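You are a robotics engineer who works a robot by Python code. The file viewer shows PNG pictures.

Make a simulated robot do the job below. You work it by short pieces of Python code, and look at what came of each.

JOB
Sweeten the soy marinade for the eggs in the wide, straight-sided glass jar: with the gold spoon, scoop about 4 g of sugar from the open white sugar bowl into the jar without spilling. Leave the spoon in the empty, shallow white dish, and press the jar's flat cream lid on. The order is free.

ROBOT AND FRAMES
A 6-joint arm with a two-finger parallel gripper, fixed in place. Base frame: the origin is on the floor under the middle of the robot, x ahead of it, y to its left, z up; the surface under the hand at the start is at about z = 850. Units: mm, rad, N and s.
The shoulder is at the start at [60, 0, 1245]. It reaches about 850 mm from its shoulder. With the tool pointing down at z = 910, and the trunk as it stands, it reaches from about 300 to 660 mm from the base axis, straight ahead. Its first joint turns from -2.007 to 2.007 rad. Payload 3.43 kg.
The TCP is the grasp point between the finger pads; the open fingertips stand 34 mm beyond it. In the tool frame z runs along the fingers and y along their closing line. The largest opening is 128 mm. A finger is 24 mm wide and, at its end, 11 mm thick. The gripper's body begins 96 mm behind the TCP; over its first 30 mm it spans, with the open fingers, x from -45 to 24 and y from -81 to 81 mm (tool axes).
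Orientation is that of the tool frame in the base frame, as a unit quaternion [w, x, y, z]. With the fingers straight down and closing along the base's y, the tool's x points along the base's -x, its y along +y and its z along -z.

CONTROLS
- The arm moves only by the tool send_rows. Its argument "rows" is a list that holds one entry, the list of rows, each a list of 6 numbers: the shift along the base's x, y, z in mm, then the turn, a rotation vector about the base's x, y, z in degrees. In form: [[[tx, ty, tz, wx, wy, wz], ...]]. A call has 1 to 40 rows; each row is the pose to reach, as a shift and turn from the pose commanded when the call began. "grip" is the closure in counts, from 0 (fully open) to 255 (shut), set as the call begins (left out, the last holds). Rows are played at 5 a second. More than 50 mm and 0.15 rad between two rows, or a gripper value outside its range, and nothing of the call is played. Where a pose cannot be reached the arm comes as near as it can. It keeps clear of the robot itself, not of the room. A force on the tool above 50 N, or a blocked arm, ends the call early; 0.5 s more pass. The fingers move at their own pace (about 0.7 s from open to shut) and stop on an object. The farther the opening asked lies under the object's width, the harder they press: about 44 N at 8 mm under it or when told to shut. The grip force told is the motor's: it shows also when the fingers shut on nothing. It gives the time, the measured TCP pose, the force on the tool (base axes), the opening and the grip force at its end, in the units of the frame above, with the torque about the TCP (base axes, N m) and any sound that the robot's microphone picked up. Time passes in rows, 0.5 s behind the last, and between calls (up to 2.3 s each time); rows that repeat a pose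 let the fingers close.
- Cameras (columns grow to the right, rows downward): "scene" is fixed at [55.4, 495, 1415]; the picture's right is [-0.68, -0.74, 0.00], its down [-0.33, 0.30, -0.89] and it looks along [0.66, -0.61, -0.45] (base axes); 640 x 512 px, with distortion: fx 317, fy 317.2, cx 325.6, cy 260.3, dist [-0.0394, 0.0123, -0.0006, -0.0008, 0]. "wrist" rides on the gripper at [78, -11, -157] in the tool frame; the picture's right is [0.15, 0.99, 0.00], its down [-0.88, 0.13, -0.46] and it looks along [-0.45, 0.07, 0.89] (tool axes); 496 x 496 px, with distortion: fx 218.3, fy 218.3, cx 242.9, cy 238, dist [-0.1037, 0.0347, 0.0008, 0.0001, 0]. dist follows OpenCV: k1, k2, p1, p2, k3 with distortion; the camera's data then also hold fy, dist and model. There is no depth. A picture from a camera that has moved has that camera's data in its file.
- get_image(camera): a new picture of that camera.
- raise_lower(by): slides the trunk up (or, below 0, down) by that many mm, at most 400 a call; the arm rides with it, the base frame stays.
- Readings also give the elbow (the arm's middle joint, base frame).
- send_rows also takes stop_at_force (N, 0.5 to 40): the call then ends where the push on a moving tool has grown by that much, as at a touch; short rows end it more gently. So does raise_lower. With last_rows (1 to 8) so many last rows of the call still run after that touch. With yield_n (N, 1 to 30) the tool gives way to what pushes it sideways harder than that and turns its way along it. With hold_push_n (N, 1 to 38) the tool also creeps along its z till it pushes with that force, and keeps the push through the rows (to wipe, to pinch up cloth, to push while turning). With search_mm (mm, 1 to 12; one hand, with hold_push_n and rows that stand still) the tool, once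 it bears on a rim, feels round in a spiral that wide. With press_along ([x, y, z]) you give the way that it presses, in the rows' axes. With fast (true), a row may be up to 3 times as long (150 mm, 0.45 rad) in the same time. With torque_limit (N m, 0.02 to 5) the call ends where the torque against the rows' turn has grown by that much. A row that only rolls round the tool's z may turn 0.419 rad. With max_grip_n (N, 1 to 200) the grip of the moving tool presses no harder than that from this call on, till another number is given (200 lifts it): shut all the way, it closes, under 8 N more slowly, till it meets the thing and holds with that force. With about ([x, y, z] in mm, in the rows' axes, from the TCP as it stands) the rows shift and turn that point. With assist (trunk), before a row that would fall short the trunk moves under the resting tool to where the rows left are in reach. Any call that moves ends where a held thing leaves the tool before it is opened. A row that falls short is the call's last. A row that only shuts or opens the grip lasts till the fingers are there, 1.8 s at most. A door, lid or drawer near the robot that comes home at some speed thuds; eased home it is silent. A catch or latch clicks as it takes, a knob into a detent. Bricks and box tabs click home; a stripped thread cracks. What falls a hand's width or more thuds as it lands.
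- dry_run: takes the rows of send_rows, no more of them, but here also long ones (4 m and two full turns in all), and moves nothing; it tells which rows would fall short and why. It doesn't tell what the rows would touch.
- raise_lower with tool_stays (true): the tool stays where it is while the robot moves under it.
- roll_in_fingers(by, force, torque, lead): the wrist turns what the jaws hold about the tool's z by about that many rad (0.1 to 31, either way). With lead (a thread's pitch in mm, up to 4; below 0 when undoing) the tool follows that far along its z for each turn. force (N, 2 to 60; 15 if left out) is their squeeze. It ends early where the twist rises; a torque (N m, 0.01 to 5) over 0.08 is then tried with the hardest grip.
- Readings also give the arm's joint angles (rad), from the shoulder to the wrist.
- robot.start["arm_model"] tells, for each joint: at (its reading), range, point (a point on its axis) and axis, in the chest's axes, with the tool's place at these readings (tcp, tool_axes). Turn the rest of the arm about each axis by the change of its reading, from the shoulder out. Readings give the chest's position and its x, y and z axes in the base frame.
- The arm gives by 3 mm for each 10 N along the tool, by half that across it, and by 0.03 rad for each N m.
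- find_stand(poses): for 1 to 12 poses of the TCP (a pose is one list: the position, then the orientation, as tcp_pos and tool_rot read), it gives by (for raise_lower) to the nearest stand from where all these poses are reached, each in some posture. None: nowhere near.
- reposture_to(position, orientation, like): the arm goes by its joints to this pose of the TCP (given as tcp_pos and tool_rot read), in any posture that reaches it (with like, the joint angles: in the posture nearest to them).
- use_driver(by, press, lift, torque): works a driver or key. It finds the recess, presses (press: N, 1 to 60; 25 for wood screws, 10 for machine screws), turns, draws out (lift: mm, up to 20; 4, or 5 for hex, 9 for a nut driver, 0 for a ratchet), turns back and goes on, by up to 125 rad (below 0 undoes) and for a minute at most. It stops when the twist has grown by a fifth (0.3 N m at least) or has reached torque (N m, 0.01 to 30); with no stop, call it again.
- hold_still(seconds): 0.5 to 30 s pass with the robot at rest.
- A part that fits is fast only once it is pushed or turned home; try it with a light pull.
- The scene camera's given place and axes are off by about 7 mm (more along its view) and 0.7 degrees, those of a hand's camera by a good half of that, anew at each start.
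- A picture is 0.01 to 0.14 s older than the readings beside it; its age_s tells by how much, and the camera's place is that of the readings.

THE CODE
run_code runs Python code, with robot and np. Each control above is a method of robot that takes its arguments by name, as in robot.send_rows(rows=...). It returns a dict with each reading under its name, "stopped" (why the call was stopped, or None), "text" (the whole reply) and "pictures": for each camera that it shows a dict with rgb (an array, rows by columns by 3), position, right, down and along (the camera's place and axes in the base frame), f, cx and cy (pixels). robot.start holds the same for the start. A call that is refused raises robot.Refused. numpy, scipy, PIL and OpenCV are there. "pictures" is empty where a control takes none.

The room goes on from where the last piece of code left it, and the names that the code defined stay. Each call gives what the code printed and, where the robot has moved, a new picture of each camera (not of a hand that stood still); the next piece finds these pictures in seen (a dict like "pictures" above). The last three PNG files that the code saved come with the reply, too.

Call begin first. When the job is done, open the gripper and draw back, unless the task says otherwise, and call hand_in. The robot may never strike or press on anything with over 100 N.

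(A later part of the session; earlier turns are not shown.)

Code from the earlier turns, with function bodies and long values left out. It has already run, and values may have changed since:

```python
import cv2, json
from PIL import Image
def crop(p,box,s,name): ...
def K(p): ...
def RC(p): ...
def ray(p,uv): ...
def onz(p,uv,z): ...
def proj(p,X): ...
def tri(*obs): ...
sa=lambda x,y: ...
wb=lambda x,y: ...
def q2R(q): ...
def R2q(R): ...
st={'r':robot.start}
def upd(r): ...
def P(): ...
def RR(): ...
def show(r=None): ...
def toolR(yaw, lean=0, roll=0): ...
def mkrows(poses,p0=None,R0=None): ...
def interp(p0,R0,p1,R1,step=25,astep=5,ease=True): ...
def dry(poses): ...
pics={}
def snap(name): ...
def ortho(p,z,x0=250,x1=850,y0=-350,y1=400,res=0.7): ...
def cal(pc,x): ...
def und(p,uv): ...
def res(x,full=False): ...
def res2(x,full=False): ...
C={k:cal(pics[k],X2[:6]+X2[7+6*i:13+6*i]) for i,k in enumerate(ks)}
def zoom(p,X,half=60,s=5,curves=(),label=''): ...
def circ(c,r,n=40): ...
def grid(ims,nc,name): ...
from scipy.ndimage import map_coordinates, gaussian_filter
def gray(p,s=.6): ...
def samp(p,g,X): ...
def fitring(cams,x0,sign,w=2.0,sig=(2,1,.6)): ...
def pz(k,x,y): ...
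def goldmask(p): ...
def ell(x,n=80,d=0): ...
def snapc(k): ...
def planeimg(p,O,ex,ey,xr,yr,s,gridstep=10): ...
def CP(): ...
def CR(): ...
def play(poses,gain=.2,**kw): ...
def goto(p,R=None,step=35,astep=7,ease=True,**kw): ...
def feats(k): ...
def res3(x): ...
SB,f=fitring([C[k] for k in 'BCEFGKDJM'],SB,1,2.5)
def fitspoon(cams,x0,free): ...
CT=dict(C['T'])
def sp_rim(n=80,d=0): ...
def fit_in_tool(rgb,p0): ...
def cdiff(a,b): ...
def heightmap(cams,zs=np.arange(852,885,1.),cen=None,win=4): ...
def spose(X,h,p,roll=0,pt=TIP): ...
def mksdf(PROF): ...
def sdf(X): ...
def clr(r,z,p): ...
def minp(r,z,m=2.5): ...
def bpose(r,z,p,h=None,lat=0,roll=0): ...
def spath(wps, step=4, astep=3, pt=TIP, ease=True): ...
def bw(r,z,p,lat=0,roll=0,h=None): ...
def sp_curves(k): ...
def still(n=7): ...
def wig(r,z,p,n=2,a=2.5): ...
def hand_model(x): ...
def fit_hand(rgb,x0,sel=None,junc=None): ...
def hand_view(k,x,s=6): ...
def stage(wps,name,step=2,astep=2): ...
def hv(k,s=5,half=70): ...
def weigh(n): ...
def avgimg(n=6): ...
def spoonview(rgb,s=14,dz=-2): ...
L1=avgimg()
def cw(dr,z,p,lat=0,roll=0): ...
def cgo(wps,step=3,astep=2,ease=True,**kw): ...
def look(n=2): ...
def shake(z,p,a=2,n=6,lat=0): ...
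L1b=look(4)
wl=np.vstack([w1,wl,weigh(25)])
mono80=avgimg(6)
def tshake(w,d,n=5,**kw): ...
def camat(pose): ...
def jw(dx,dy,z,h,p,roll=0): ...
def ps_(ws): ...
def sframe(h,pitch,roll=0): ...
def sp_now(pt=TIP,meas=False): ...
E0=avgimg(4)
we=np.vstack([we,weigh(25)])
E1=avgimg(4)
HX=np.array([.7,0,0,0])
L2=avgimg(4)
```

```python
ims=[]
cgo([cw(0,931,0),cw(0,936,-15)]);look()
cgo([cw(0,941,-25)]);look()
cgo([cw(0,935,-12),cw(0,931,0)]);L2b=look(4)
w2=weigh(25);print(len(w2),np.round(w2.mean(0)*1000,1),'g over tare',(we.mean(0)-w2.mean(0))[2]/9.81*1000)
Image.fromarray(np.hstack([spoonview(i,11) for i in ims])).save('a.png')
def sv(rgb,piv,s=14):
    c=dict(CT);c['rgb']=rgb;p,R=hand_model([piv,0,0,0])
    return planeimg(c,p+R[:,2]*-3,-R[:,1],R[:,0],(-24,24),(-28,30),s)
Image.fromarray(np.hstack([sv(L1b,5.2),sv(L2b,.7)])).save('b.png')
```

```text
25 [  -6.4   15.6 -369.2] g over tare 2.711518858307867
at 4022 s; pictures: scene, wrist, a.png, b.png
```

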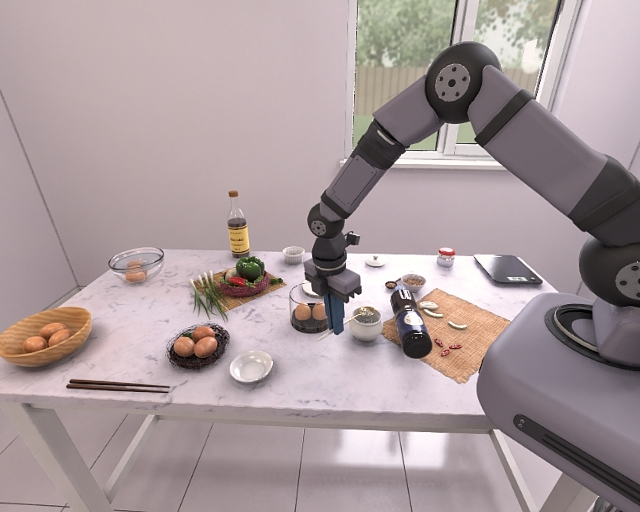

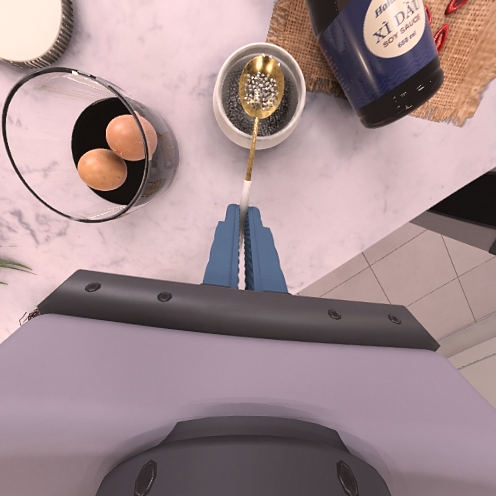

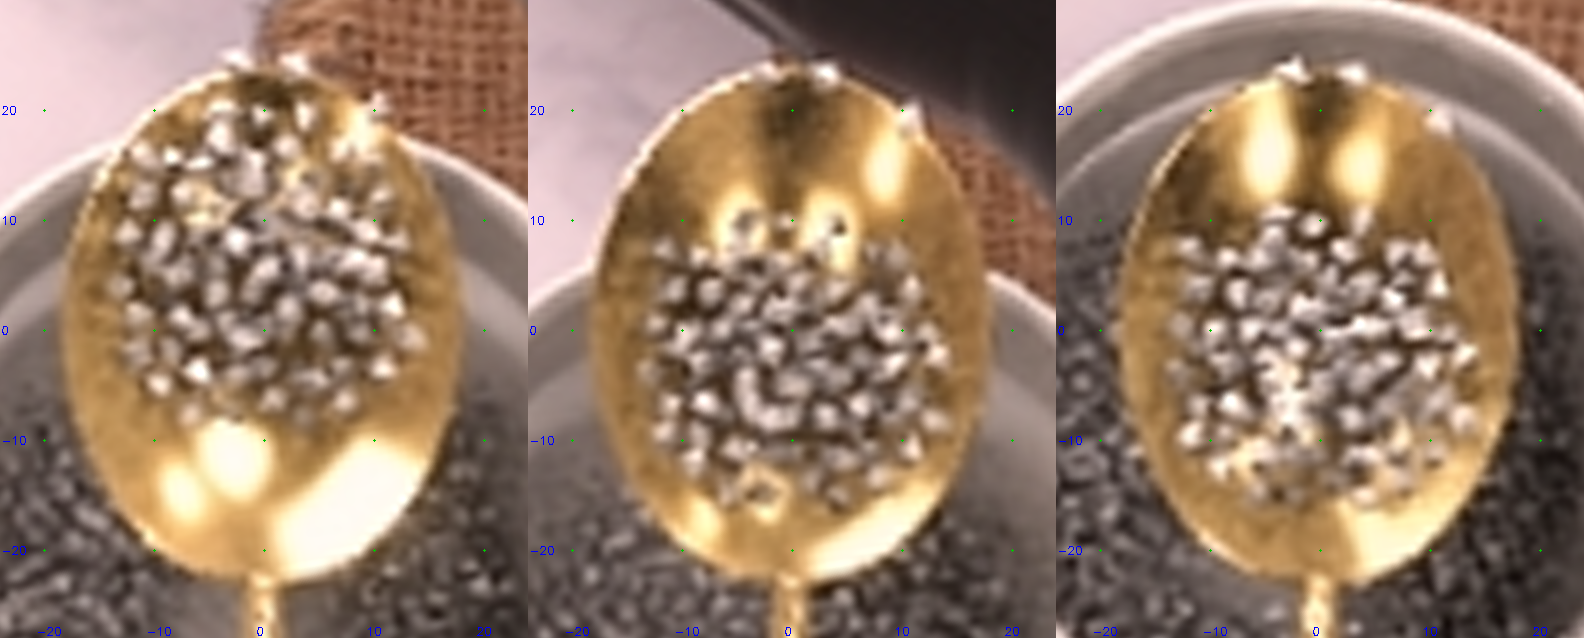

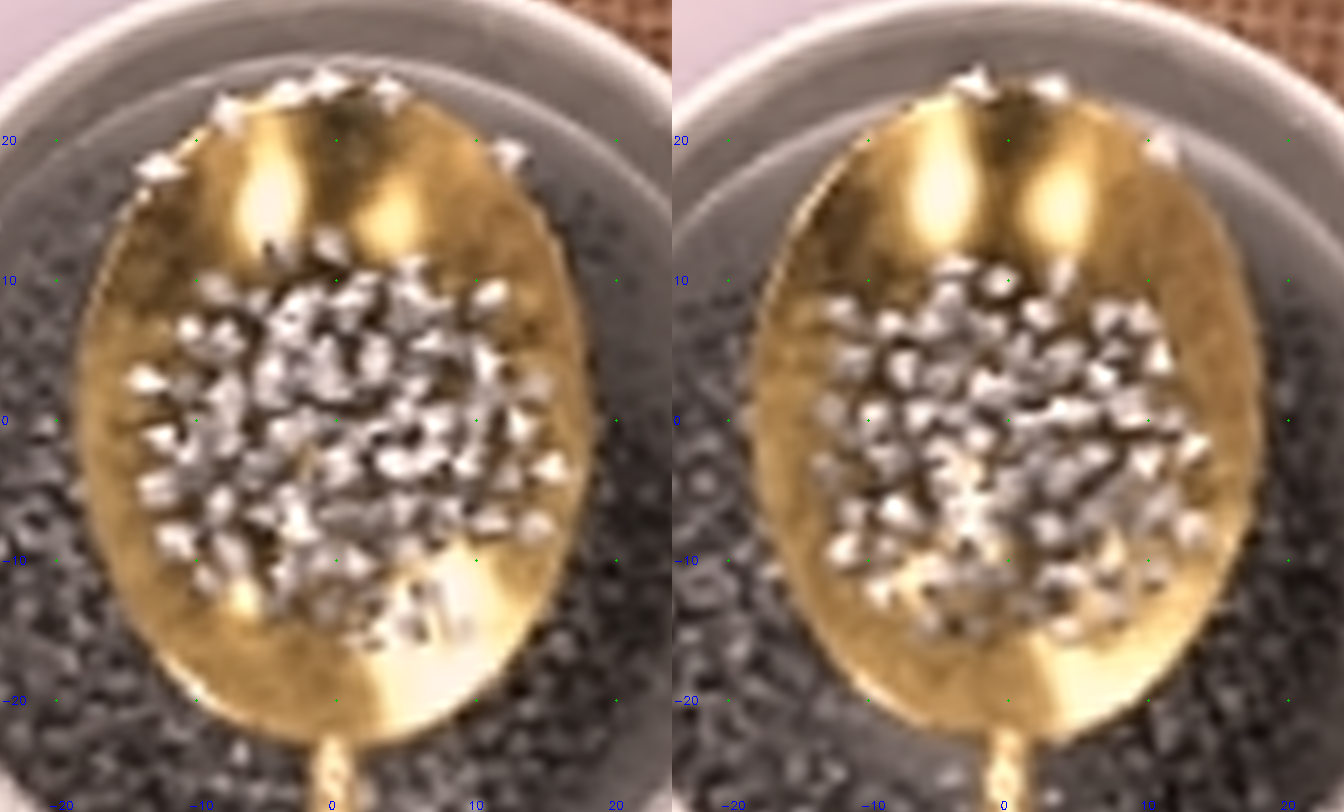

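```python
def sv(rgb,piv,s=14,gs=10):
    c=dict(CT);c['rgb']=rgb;p,R=hand_model([piv,0,0,0])
    # map onto the spoon's hollow, one grain radius above it
    xs=np.arange(-21,21,1/s);ys=np.arange(27,-25,-1/s);X,Y=np.meshgrid(xs,ys)
    q=np.clip(np.hypot(Y/23.4,X/18.1),0,1);Z=-7.2*(1-q**2.4)+1.8
    W=p+np.stack([Y.ravel(),-X.ravel(),Z.ravel()],1)@R.T
    Xc=(W-c['position'])@RC(c);x=Xc[:,0]/Xc[:,2];y=Xc[:,1]/Xc[:,2];r2=x*x+y*y
    k1,k2,p1,p2,k3=c['dist'];f=1+k1*r2+k2*r2*r2
    u=(x*f+2*p1*x*y+p2*(r2+2*x*x))*c['f']+c['cx'];v=(y*f+p1*(r2+2*y*y)+2*p2*x*y)*c['fy']+c['cy']
    return cv2.remap(rgb,u.reshape(X.shape).astype('f4'),v.reshape(X.shape).astype('f4'),cv2.INTER_LANCZOS4)
Image.fromarray(np.hstack([sv(ims[0],.7,20),sv(mono80,3.2,20)])).save('a.png')
# spacing from the first, undisturbed sugar surface
for k in 'MK':
    o=planeimg(C[k],[SB[0],SB[1],865],[1,0,0],[0,1,0],(-22,22),(-22,22),5,0).astype(float).mean(2);o-=gaussian_filter(o,15)
    w=np.hanning(len(o));Fq=np.abs(np.fft.fftshift(np.fft.fft2(o*np.outer(w,w),(1024,1024))))**2
    fr=np.fft.fftshift(np.fft.fftfreq(1024,.2));Rr=np.hypot(*np.meshgrid(fr,fr))
    print(k,[(round(f,2),int(Fq[(Rr>f-.01)&(Rr<f+.01)].mean()/1e6)) for f in np.arange(.2,.45,.02)])
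```

```text
M [(np.float64(0.2), 386), (np.float64(0.22), 450), (np.float64(0.24), 469), (np.float64(0.26), 396), (np.float64(0.28), 613), (np.float64(0.3), 1205), (np.float64(0.32), 1040), (np.float64(0.34), 499), (np.float64(0.36), 294), (np.float64(0.38), 181), (np.float64(0.4), 106), (np.float64(0.42), 71), (np.float64(0.44), 60)]
K [(np.float64(0.2), 551), (np.float64(0.22), 658), (np.float64(0.24), 629), (np.float64(0.26), 488), (np.float64(0.28), 574), (np.float64(0.3), 1000), (np.float64(0.32), 912), (np.float64(0.34), 458), (np.float64(0.36), 286), (np.float64(0.38), 151), (np.float64(0.4), 93), (np.float64(0.42), 75), (np.float64(0.44), 51)]
at 4022 s; pictures: a.png
```

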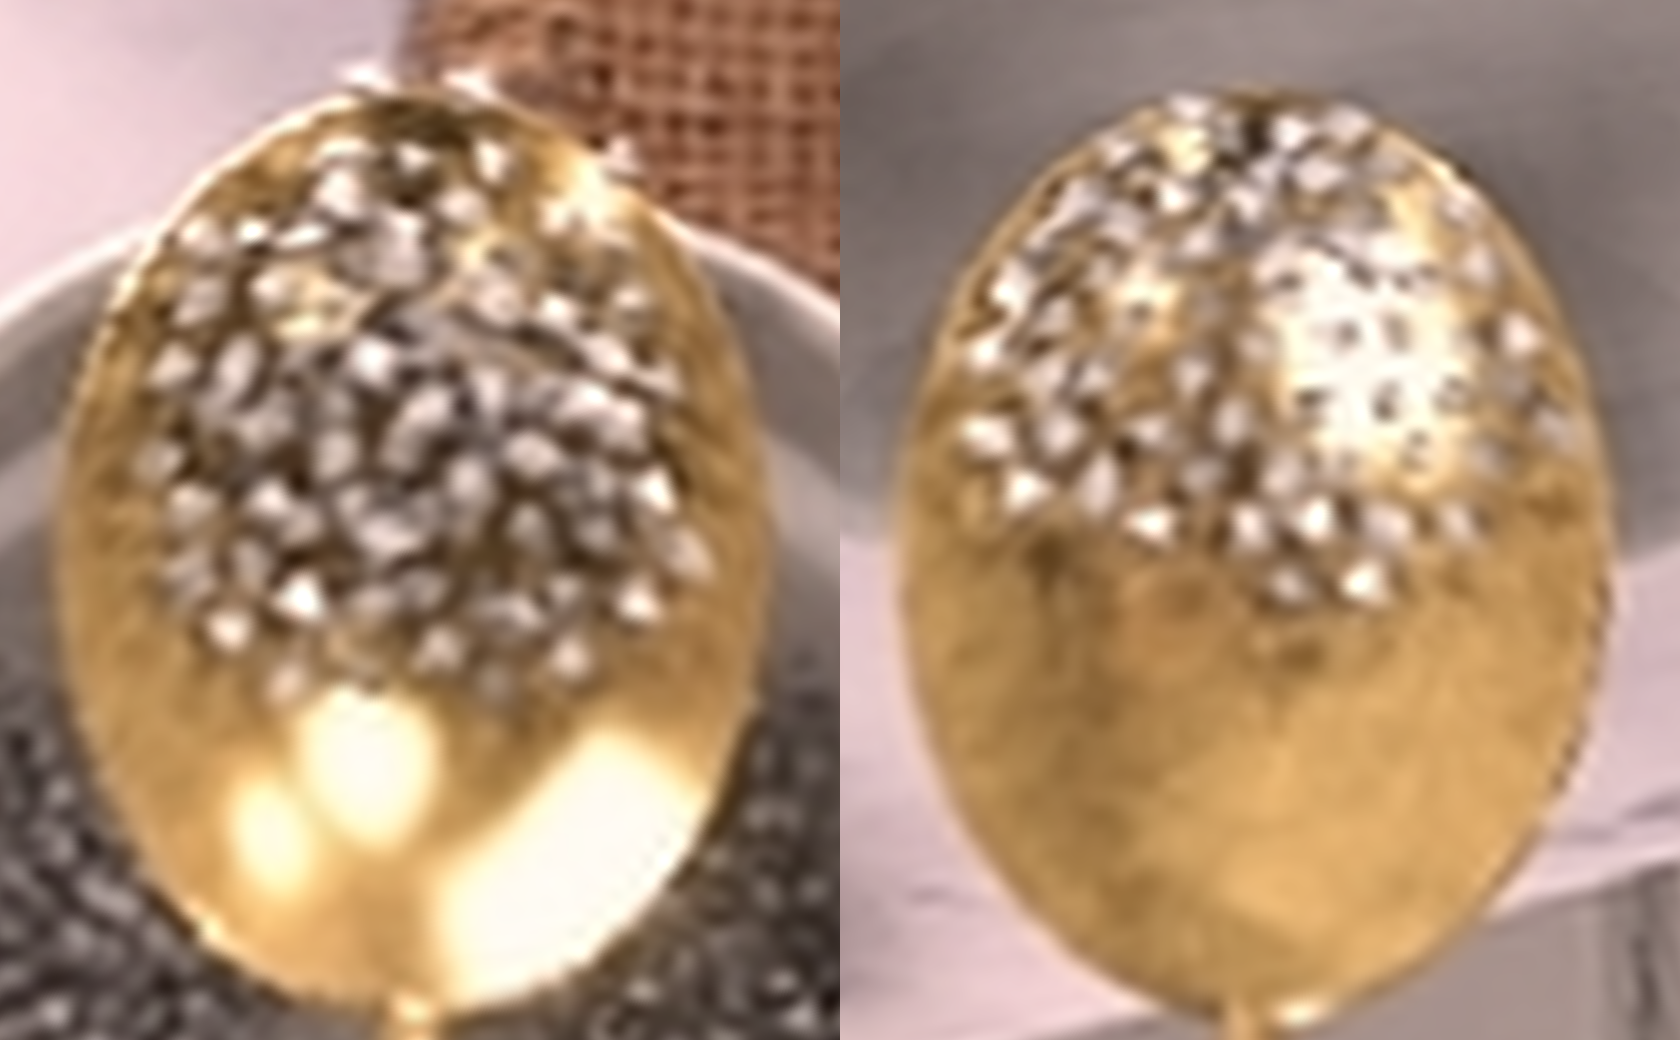

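```python
HX=np.array([-.5,0,0,0]);PTS,Rts=hand_model(HX)
carry=[bw(23.4,970,-4),jw(-8,-18,970,273,-4)]
pour=[jw(2,-20,950,266,30),jw(10,-20,930,258,55),jw(14,-20,926,252,80),jw(14,-20,930,250,92),jw(14,-20,942,249,104),jw(14,-20,955,248,116)]
dry(ps_(carry+pour));print(np.array([camat(p) for p in ps_(pour)]))
ims=[]
play(spath(carry[:1],step=3,astep=1),gain=0);look()
play(spath(carry[1:],step=4,astep=1),gain=0);look();show();snapc('j0')
Image.fromarray(np.hstack([spoonview(i,14) for i in ims])).save('a.png')
```

```text
would fall short: row 8 (row 8: the arm is stretched; short by 3.0 mm and 0.017 rad; the last pose is in reach with the trunk moved by -150.0 mm; with assist the robot looks for a place from which the rows are in reach)
[[ 641.63  -22.6  1159.06]
 [ 627.96 -107.61 1108.48]
 [ 600.28 -167.42 1040.45]
 [ 587.51 -184.49 1005.17]
 [ 580.17 -194.04  974.61]
 [ 575.88 -194.95  943.62]]
{'stopped': None, 'time': 4037.1, 'tcp_pos': [616.0, 144.7, 988.0], 'force': [-0.2, 0.3, -0.2], 'torque': [0.04, -0.02, -0.01], 'finger_gap': 5.8, 'grasp_force': 22.9, 'joint angles': [-0.342, 1.234, 0.0, 0.709, -0.211, 1.267, -1.213], 'chest position': [0.5, 0.0, 1245.2]}
at 4038 s; pictures: scene, wrist, a.png
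```

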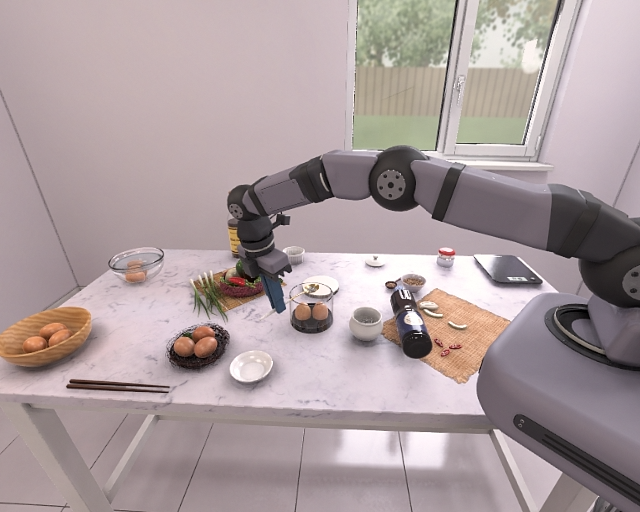

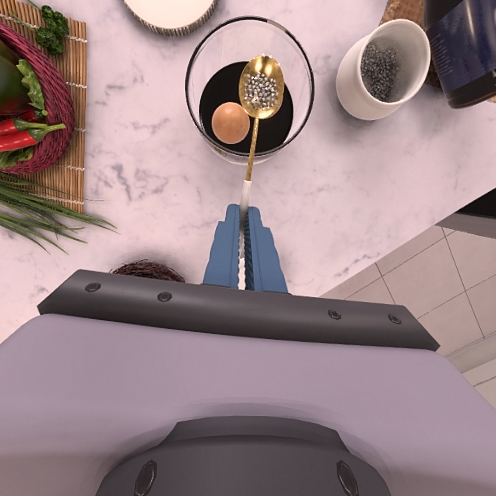

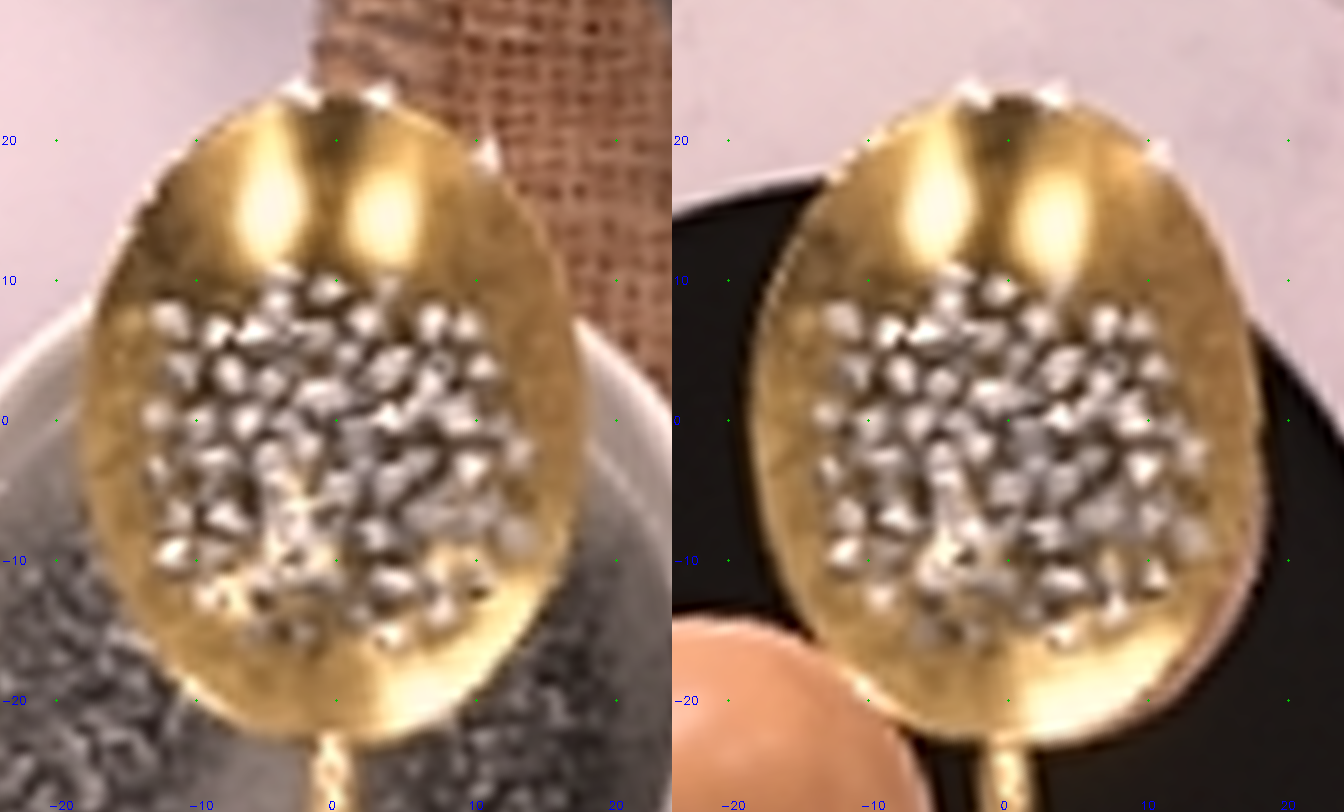

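```python
pour=[jw(2,-20,950,266,30),jw(6,-20,938,262,42),jw(10,-20,930,258,55),jw(12,-20,926,254,70),jw(14,-20,926,250,80),jw(14,-20,930,247,92),jw(14,-20,942,245,104),jw(14,-20,955,244,116)]
dry(ps_(pour));ims=[]
for w in pour[:6]:
    play(spath([w],step=3,astep=2),gain=.1);look()
show();snapc('j1')
grid([sv(i,-.5,12) for i in ims],3,'a.png')
```

```text
every row is in reach
{'stopped': None, 'time': 4062.8, 'tcp_pos': [632.3, -25.4, 1066.2], 'force': [-0.1, 0.3, -0.3], 'torque': [-0.02, -0.03, 0.0], 'finger_gap': 5.8, 'grasp_force': 23.1, 'joint angles': [0.494, 1.335, 0.0, 1.009, 1.431, 1.559, -2.347], 'chest position': [0.5, 0.0, 1245.2]}
at 4063 s; pictures: scene, wrist, a.png
```

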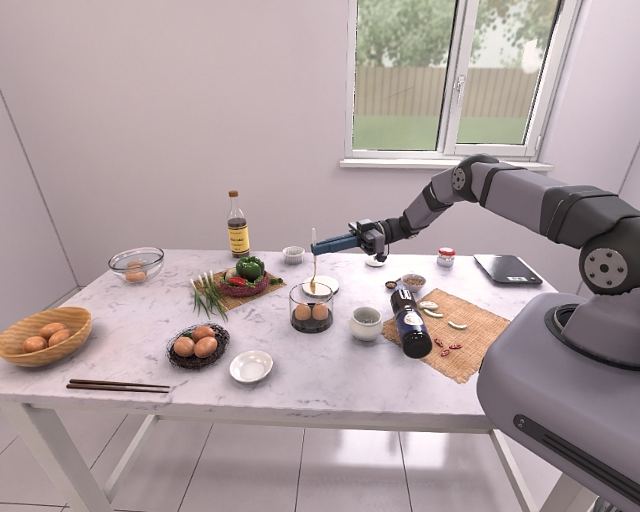

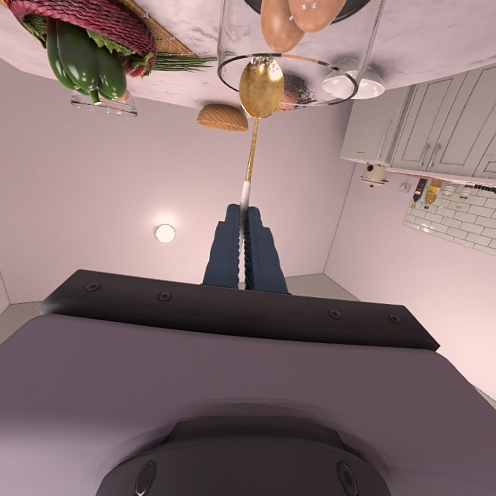

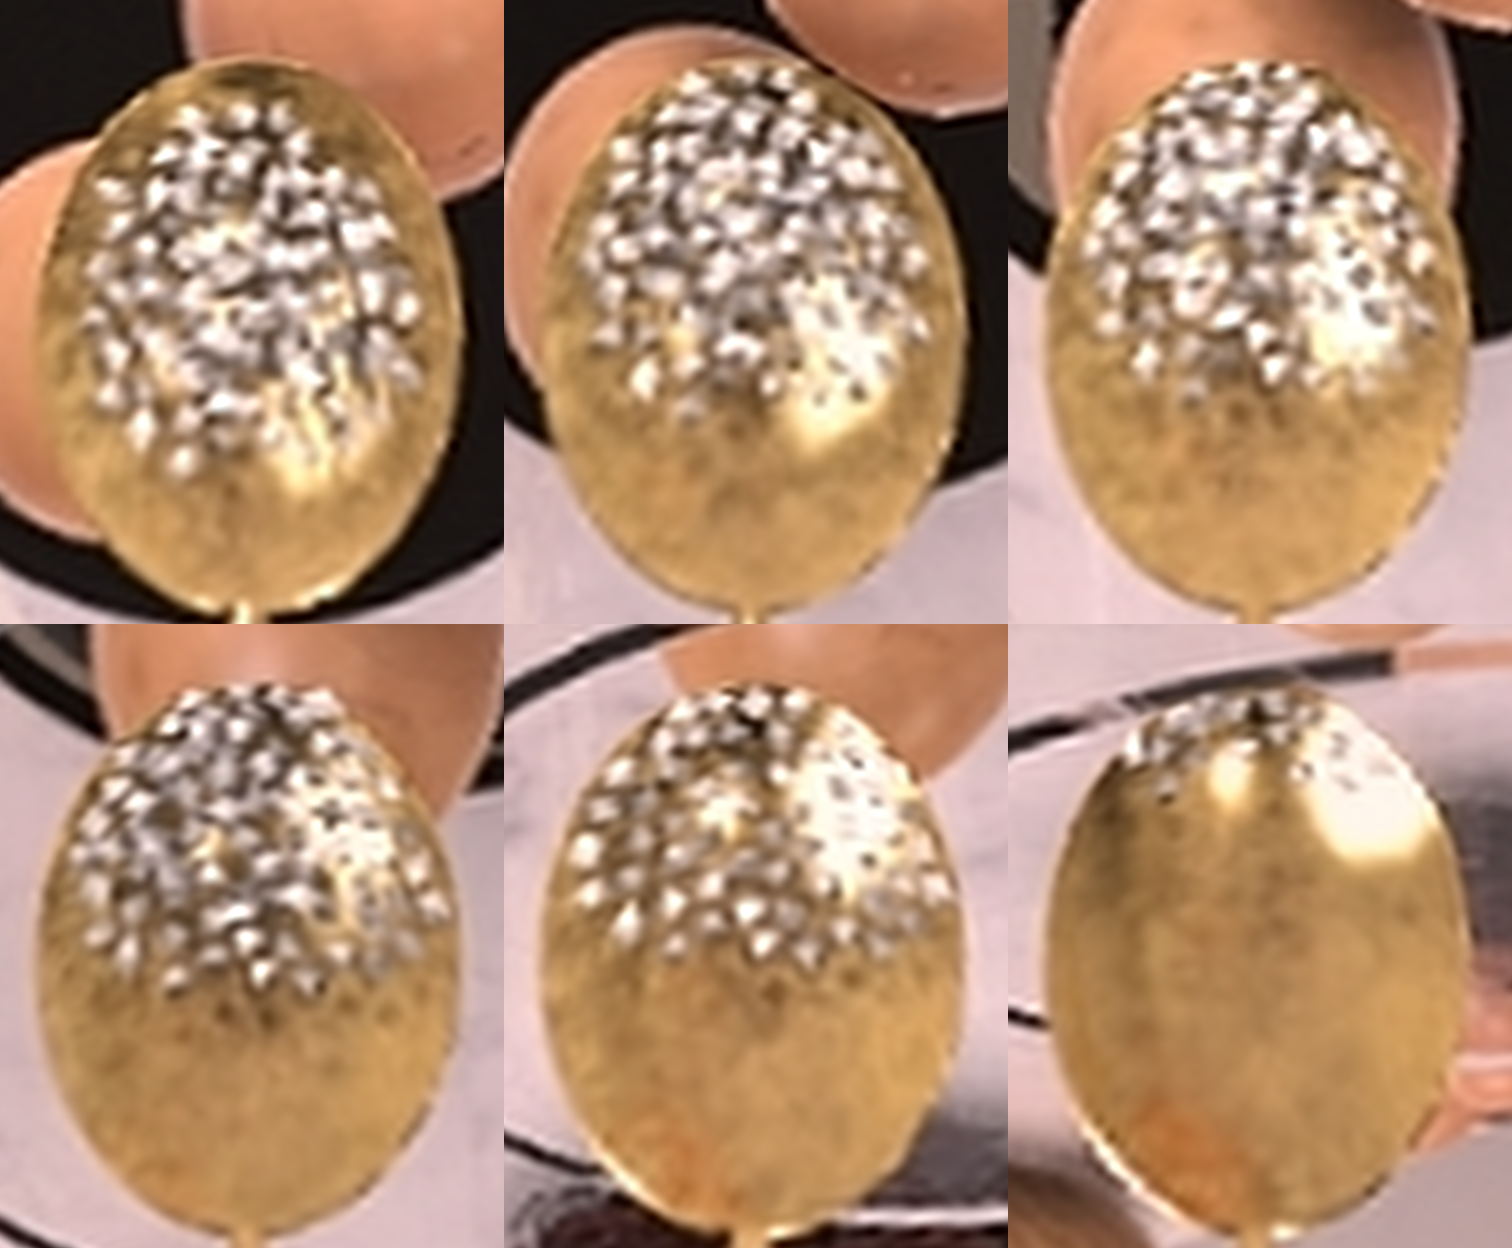

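```python
pour_ims=ims;ims=[]
for w in [jw(14,-20,938,245,102),jw(14,-20,946,244,109),jw(14,-20,955,243,116)]:
    play(spath([w],step=3,astep=2),gain=.1);look();show();print(camat((P(),RR())))
snapc('j2')
grid([sv(i,-.5,12) for i in ims],3,'a.png')
Image.fromarray(cv2.resize(pics['j2']['s']['rgb'][200:370,270:480],None,fx=5,fy=5,interpolation=cv2.INTER_CUBIC)).save('b.png')
Image.fromarray(np.hstack([sv(i,-.5,20) for i in pour_ims[:2]])).save('c.png')
```

```text
{'stopped': None, 'time': 4066.8, 'tcp_pos': [620.9, -45.8, 1065.4], 'force': [-1.1, -0.7, 0.2], 'torque': [-0.04, 0.03, 0.0], 'finger_gap': 5.8, 'grasp_force': 22.9, 'joint angles': [0.541, 1.443, 0.0, 0.949, 1.541, 1.689, -2.391], 'chest position': [0.5, 0.0, 1245.2]}
[ 566.73 -187.74  977.23]
{'stopped': None, 'time': 4070.4, 'tcp_pos': [613.2, -60.0, 1067.9], 'force': [-0.3, -0.4, -0.4], 'torque': [-0.01, 0.0, -0.01], 'finger_gap': 5.8, 'grasp_force': 22.4, 'joint angles': [0.562, 1.534, 0.0, 0.876, 1.625, 1.784, -2.393], 'chest position': [0.5, 0.0, 1245.2]}
[ 561.24 -189.32  960.98]
{'stopped': None, 'time': 4073.0, 'tcp_pos': [606.0, -70.5, 1065.4], 'force': [0.0, 0.2, 0.4], 'torque': [0.03, -0.06, 0.0], 'finger_gap': 5.8, 'grasp_force': 22.7, 'joint angles': [0.576, 1.628, 0.0, 0.785, 1.707, 1.869, -2.374], 'chest position': [0.5, 0.0, 1245.2]}
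[ 558.47 -187.36  943.18]
at 4074 s; pictures: scene, wrist, a.png, b.png, c.png
```

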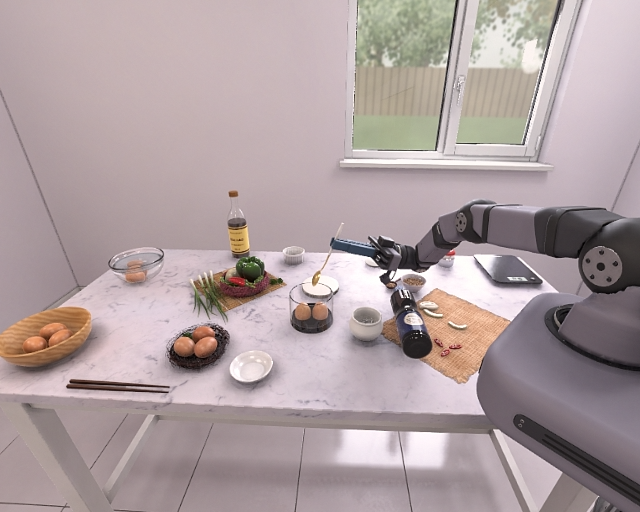

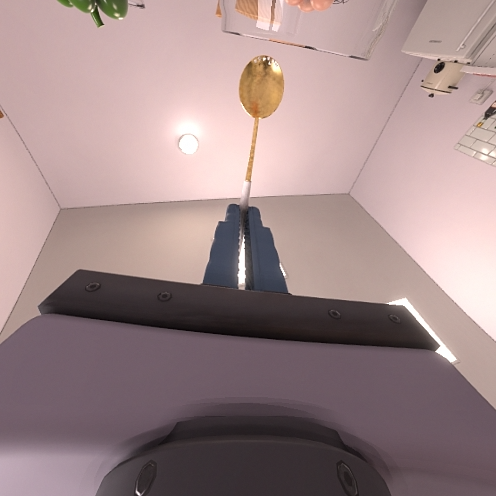

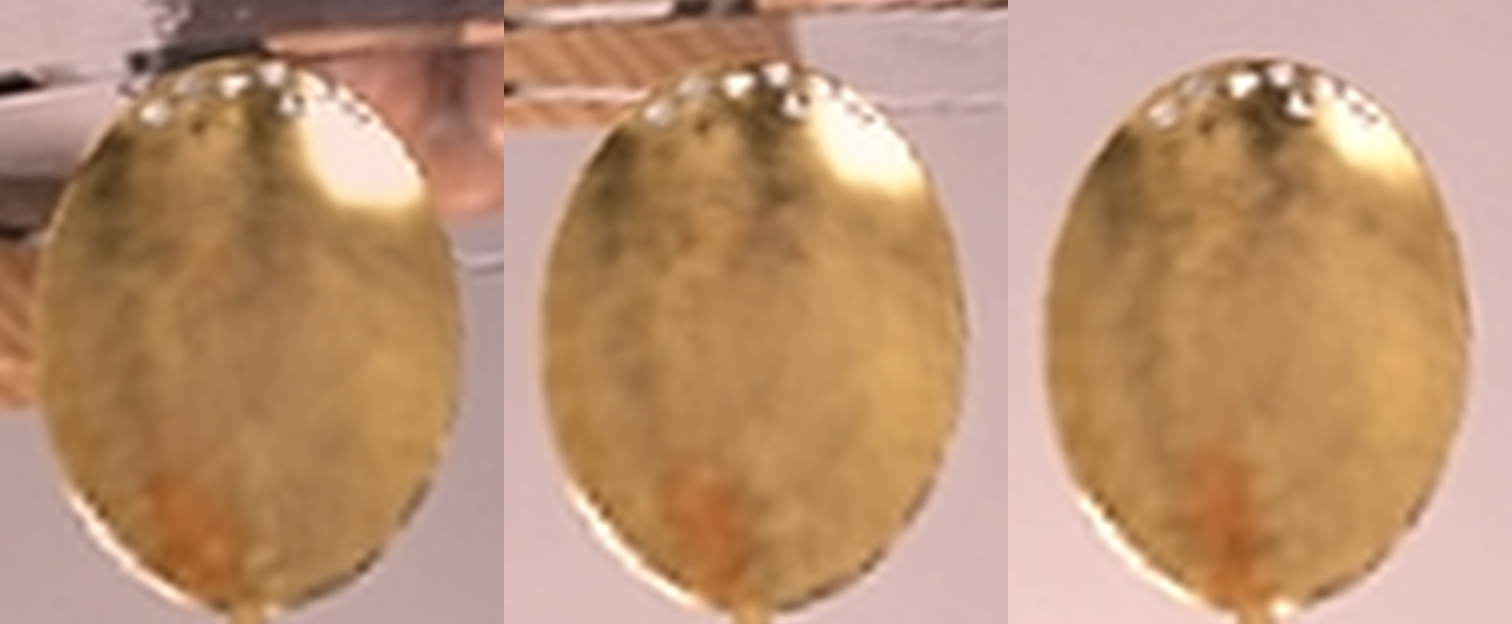

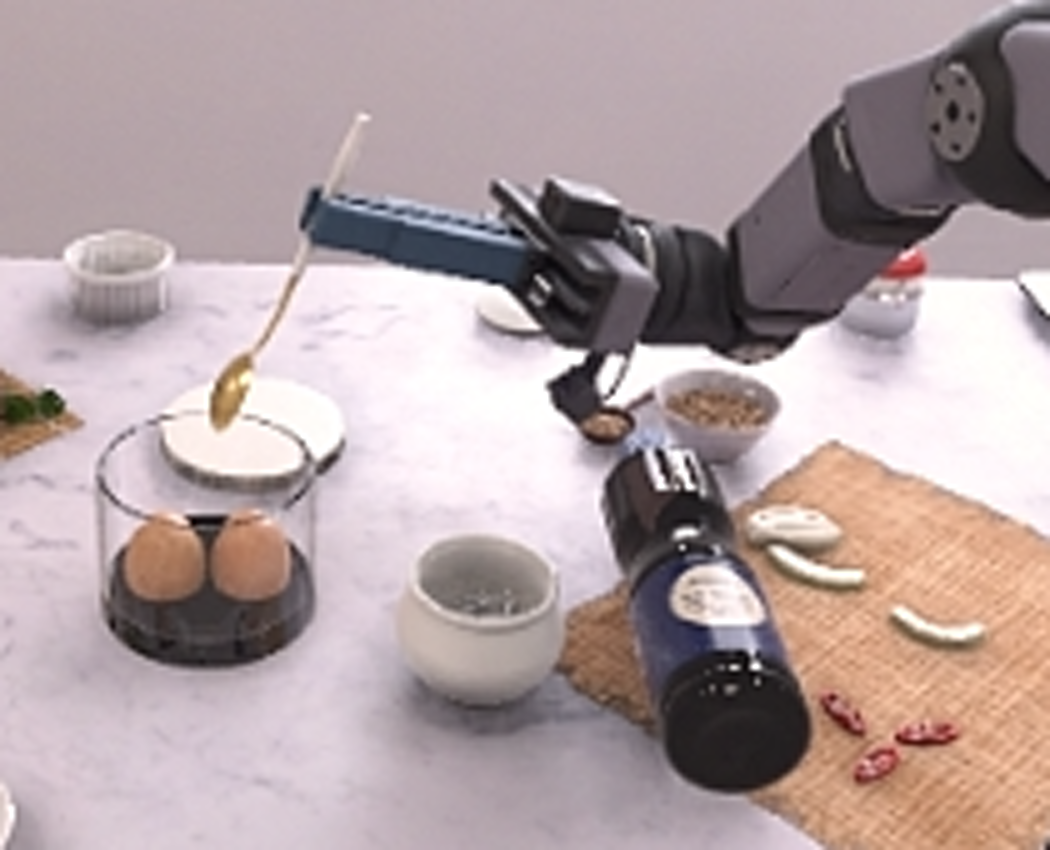

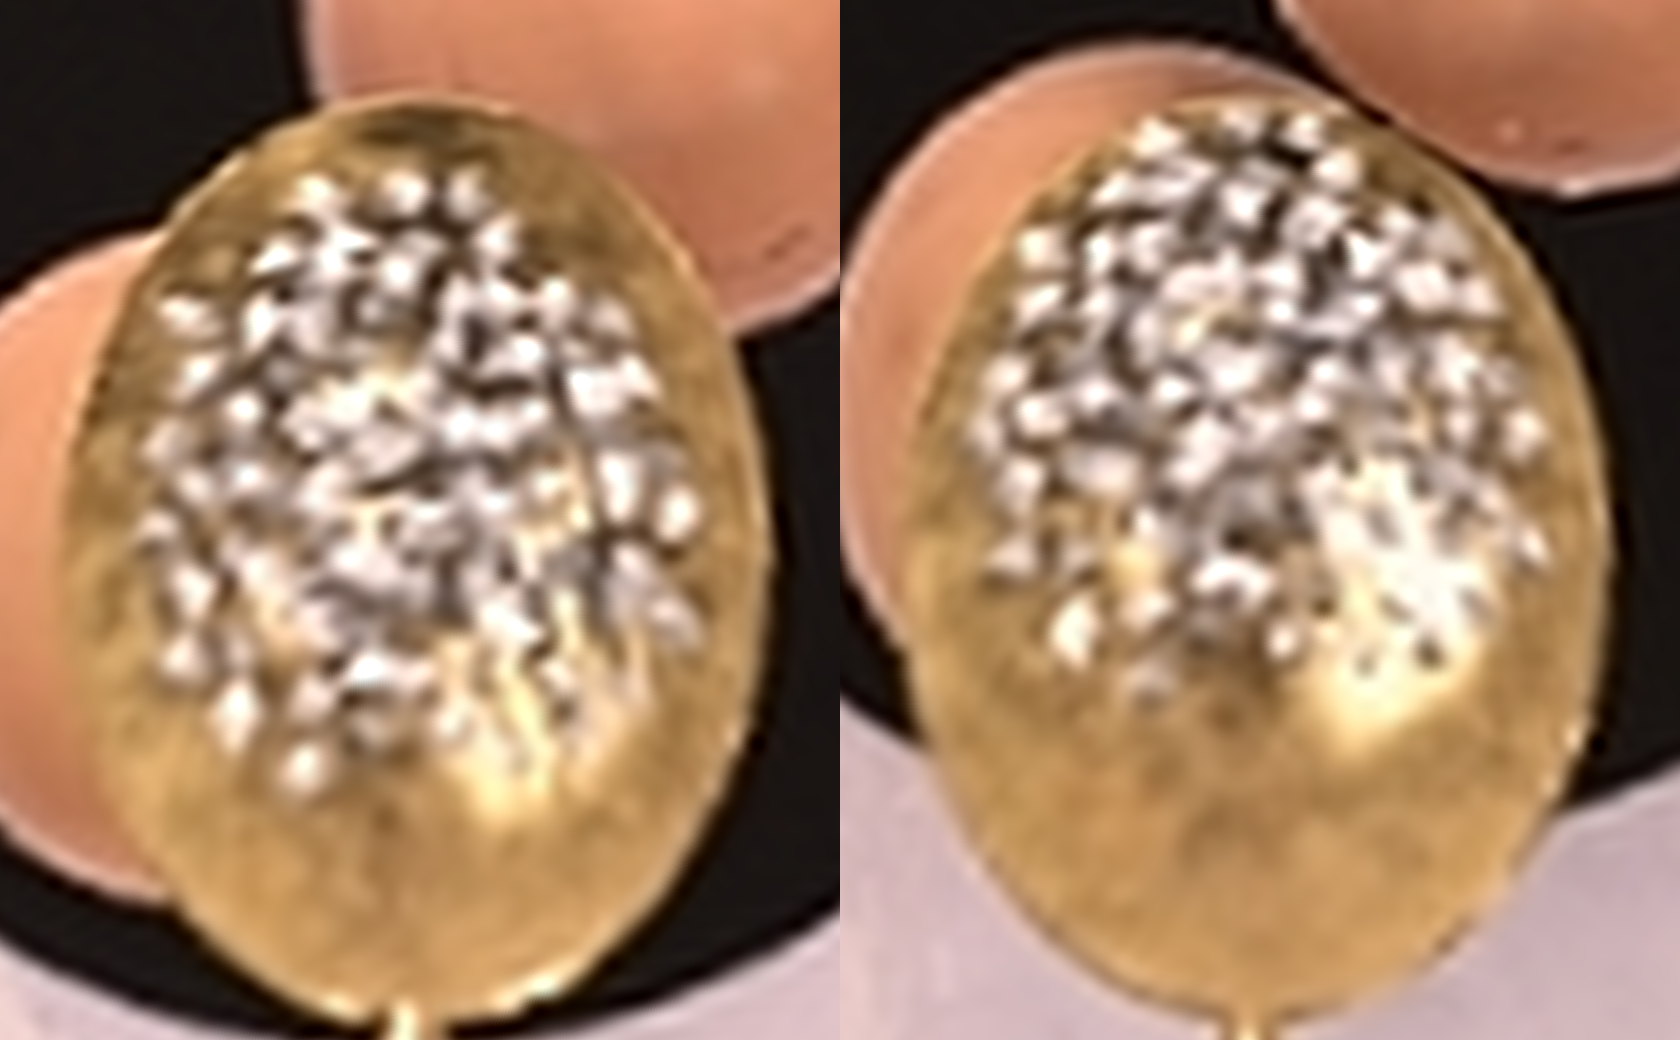

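```python
ims=[]
w=jw(12,-14,952,245,113);d=np.array([np.cos(np.radians(245)),np.sin(np.radians(245))])
play(spath([w],step=3,astep=2),gain=.1)
for a in (8,14):
    dry(ps_([w+np.r_[d*a,0,0,0,0],w-np.r_[d*a,0,0,0,0]]))
    t0=st['r']['time'];tshake(w,np.r_[d*a,0,0,0,0],n=4);print(st['r']['time']-t0);look()
show()
grid([sv(i,-.5,12) for i in ims],2,'a.png')
```

```text
every row is in reach
2.199999999999818
every row is in reach
2.300000000000182
{'stopped': None, 'time': 4081.2, 'tcp_pos': [608.5, -60.4, 1067.4], 'force': [0.3, 0.6, 0.6], 'torque': [-0.03, 0.0, 0.03], 'finger_gap': 5.8, 'grasp_force': 23.4, 'joint angles': [0.562, 1.597, 0.0, 0.805, 1.665, 1.845, -2.372], 'chest position': [1.1, -1.4, 1245.6]}
at 4081 s; pictures: scene, wrist, a.png
```

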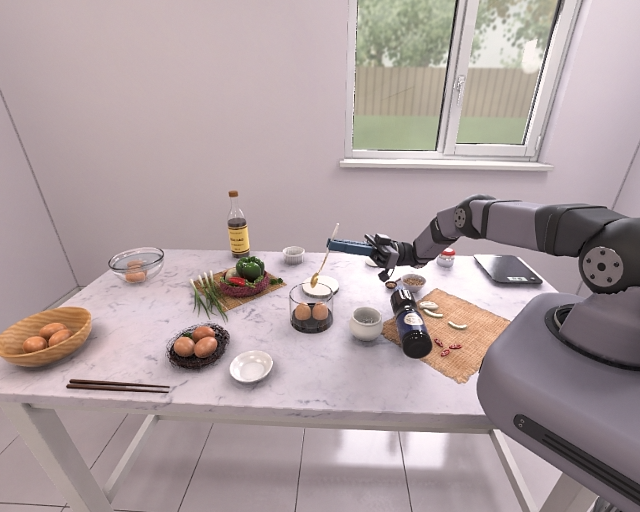

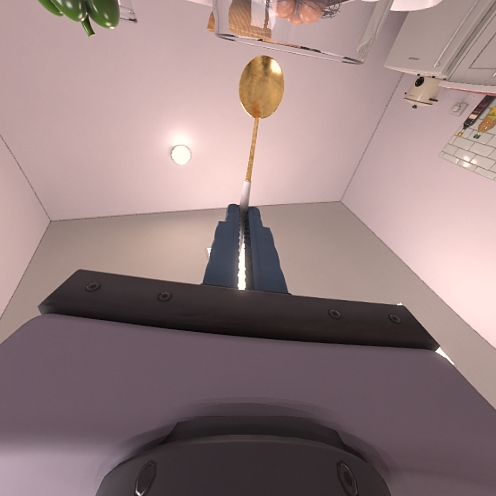

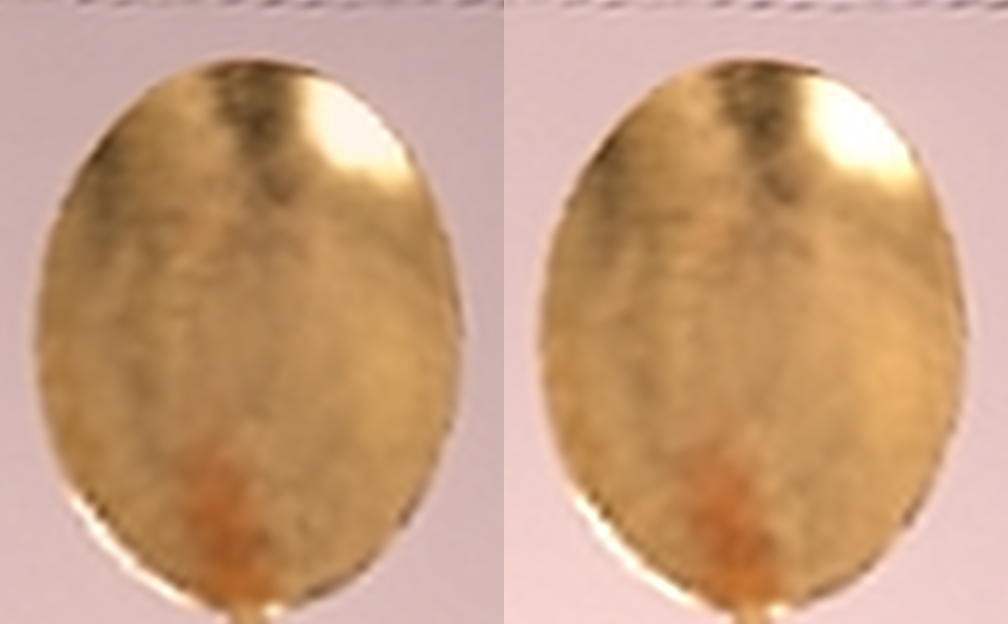

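```python
play(spath([jw(10,-14,965,247,95),jw(2,-15,975,262,50),jw(-10,-15,985,272,10)],step=6,astep=4),gain=.1)
play(spath([jw(-70,10,985,272,0)],step=8,astep=4),gain=.1);snapc('k0')
play(spath([bw(-10,950,0,lat=-45)],step=10),gain=.1);snapc('k1')
play(spath([bw(20,945,0),bw(5,935,40),bw(-6,922,68)],step=8,astep=4));snapc('k2');print(fit_hand(avgimg(3),HX))
Image.fromarray(cv2.resize(C['k0']['rgb'][0:240,60:420],None,fx=4,fy=4,interpolation=cv2.INTER_CUBIC)).save('a.png')
Image.fromarray(planeimg(C['k1'],[SB[0],SB[1],864],[1,0,0],[0,1,0],(-45,45),(-45,45),8)).save('b.png')
```

```text
(array([-1.78,  0.3 ,  0.03, -0.08]), np.float64(-39.82669651445301))
at 4102 s; pictures: scene, wrist, a.png, b.png
```

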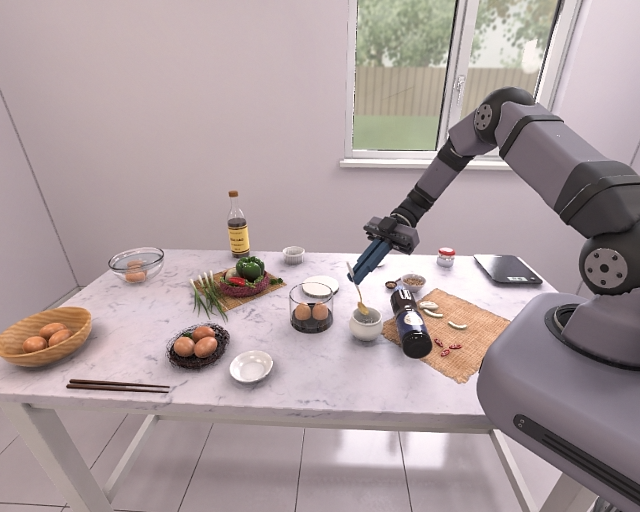

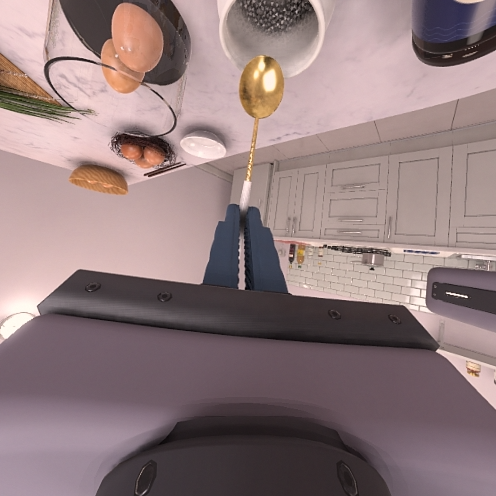

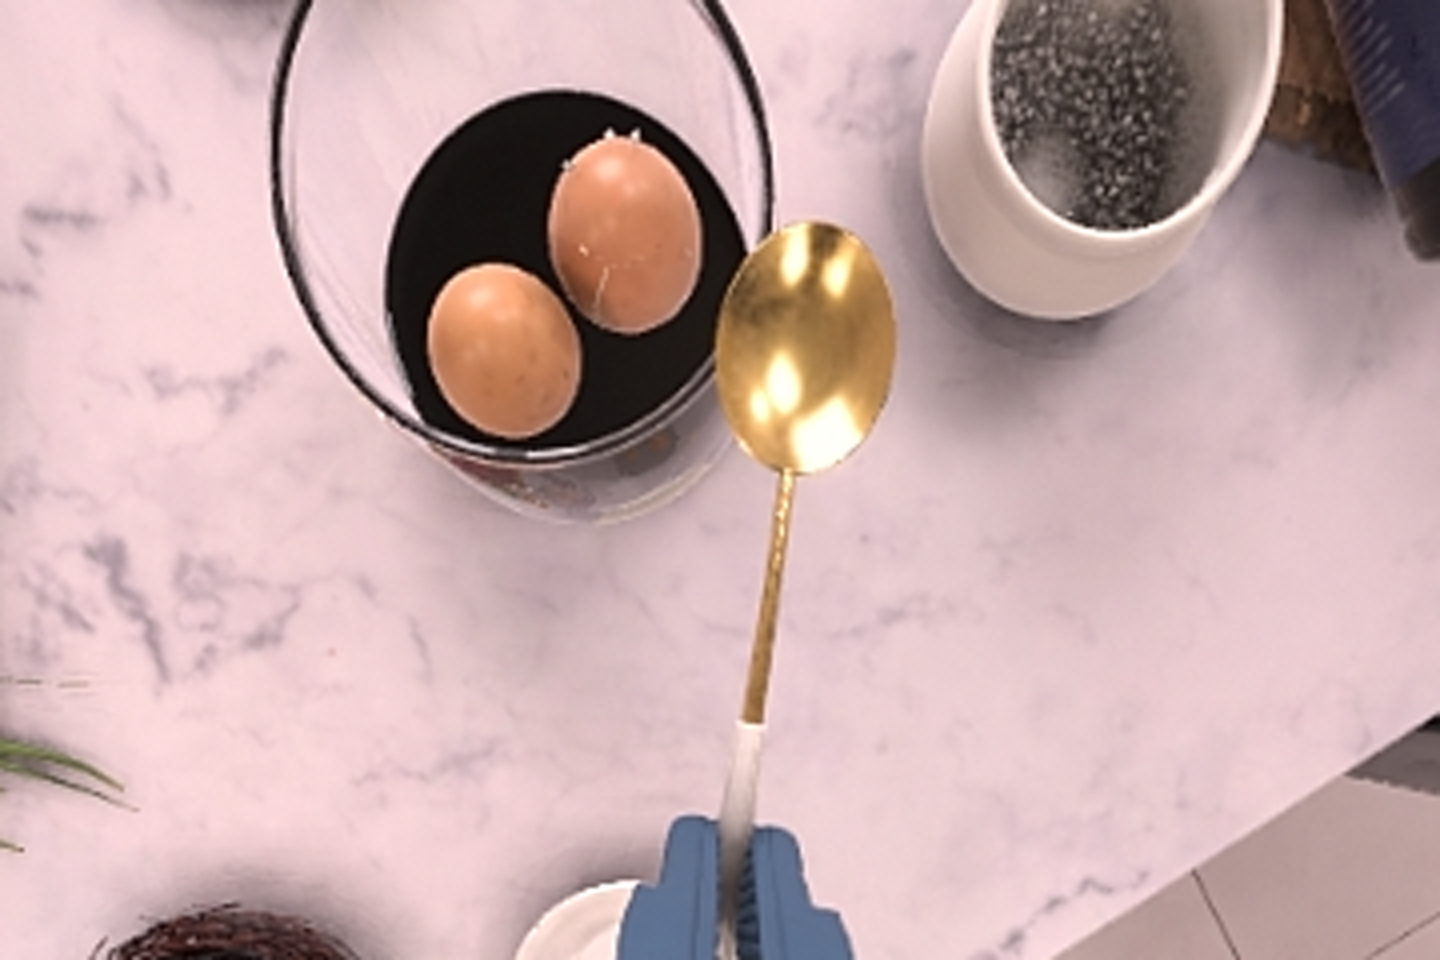

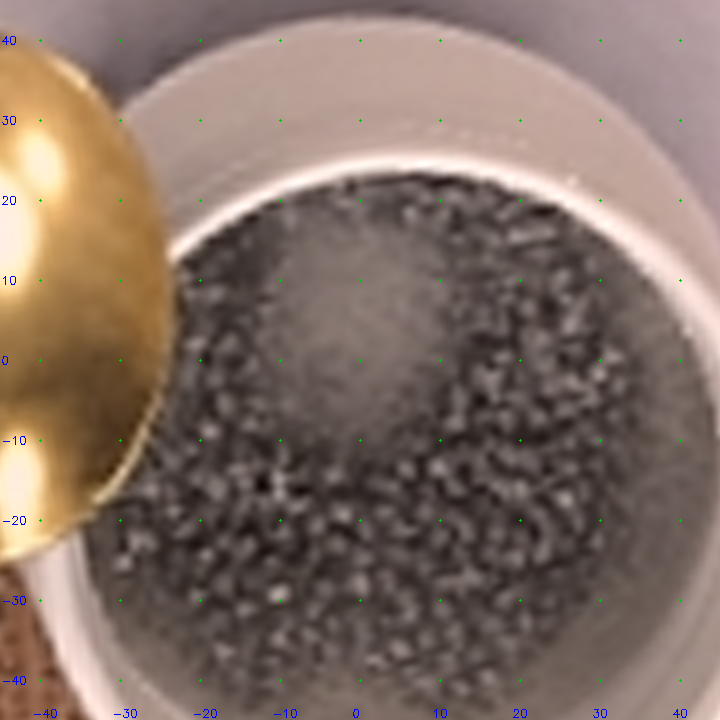

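```python
HX=np.array([-1.2,0,0,0]);PTS,Rts=hand_model(HX)
stage([bw(-2,900,66),bw(0,872,61),bw(2,864,58.5)],'u0',step=4,astep=3)
stage([bw(8,860.9,53),bw(16,860.8,48),bw(20,861,45.5)],'u1',step=1.5,astep=1.5)
stage([bw(20,872,45),bw(16,890,45),bw(10,902,55)],'u2',step=2,astep=1.5)
ims=[];look()
play(spath([bw(3,902,72)],step=3,astep=2),gain=.1);look()
Image.fromarray(np.hstack([sv(i,-1.2,16) for i in ims])).save('a.png')
```

```text
u0 (array([491.18, -48.21, 864.8 ]), array([-90.01,  58.41,   0.08])) [0.27, 0.1, -0.33] 5.8
u1 (array([490.42, -66.09, 860.88]), array([-89.88,  45.49,  -0.06])) [0.13, 0.14, -0.34] 5.8
u2 (array([491.26, -54.61, 902.99]), array([-89.91,  54.93,  -0.15])) [-0.03, -0.1, -0.37] 5.8
at 4125 s; pictures: scene, wrist, a.png
```

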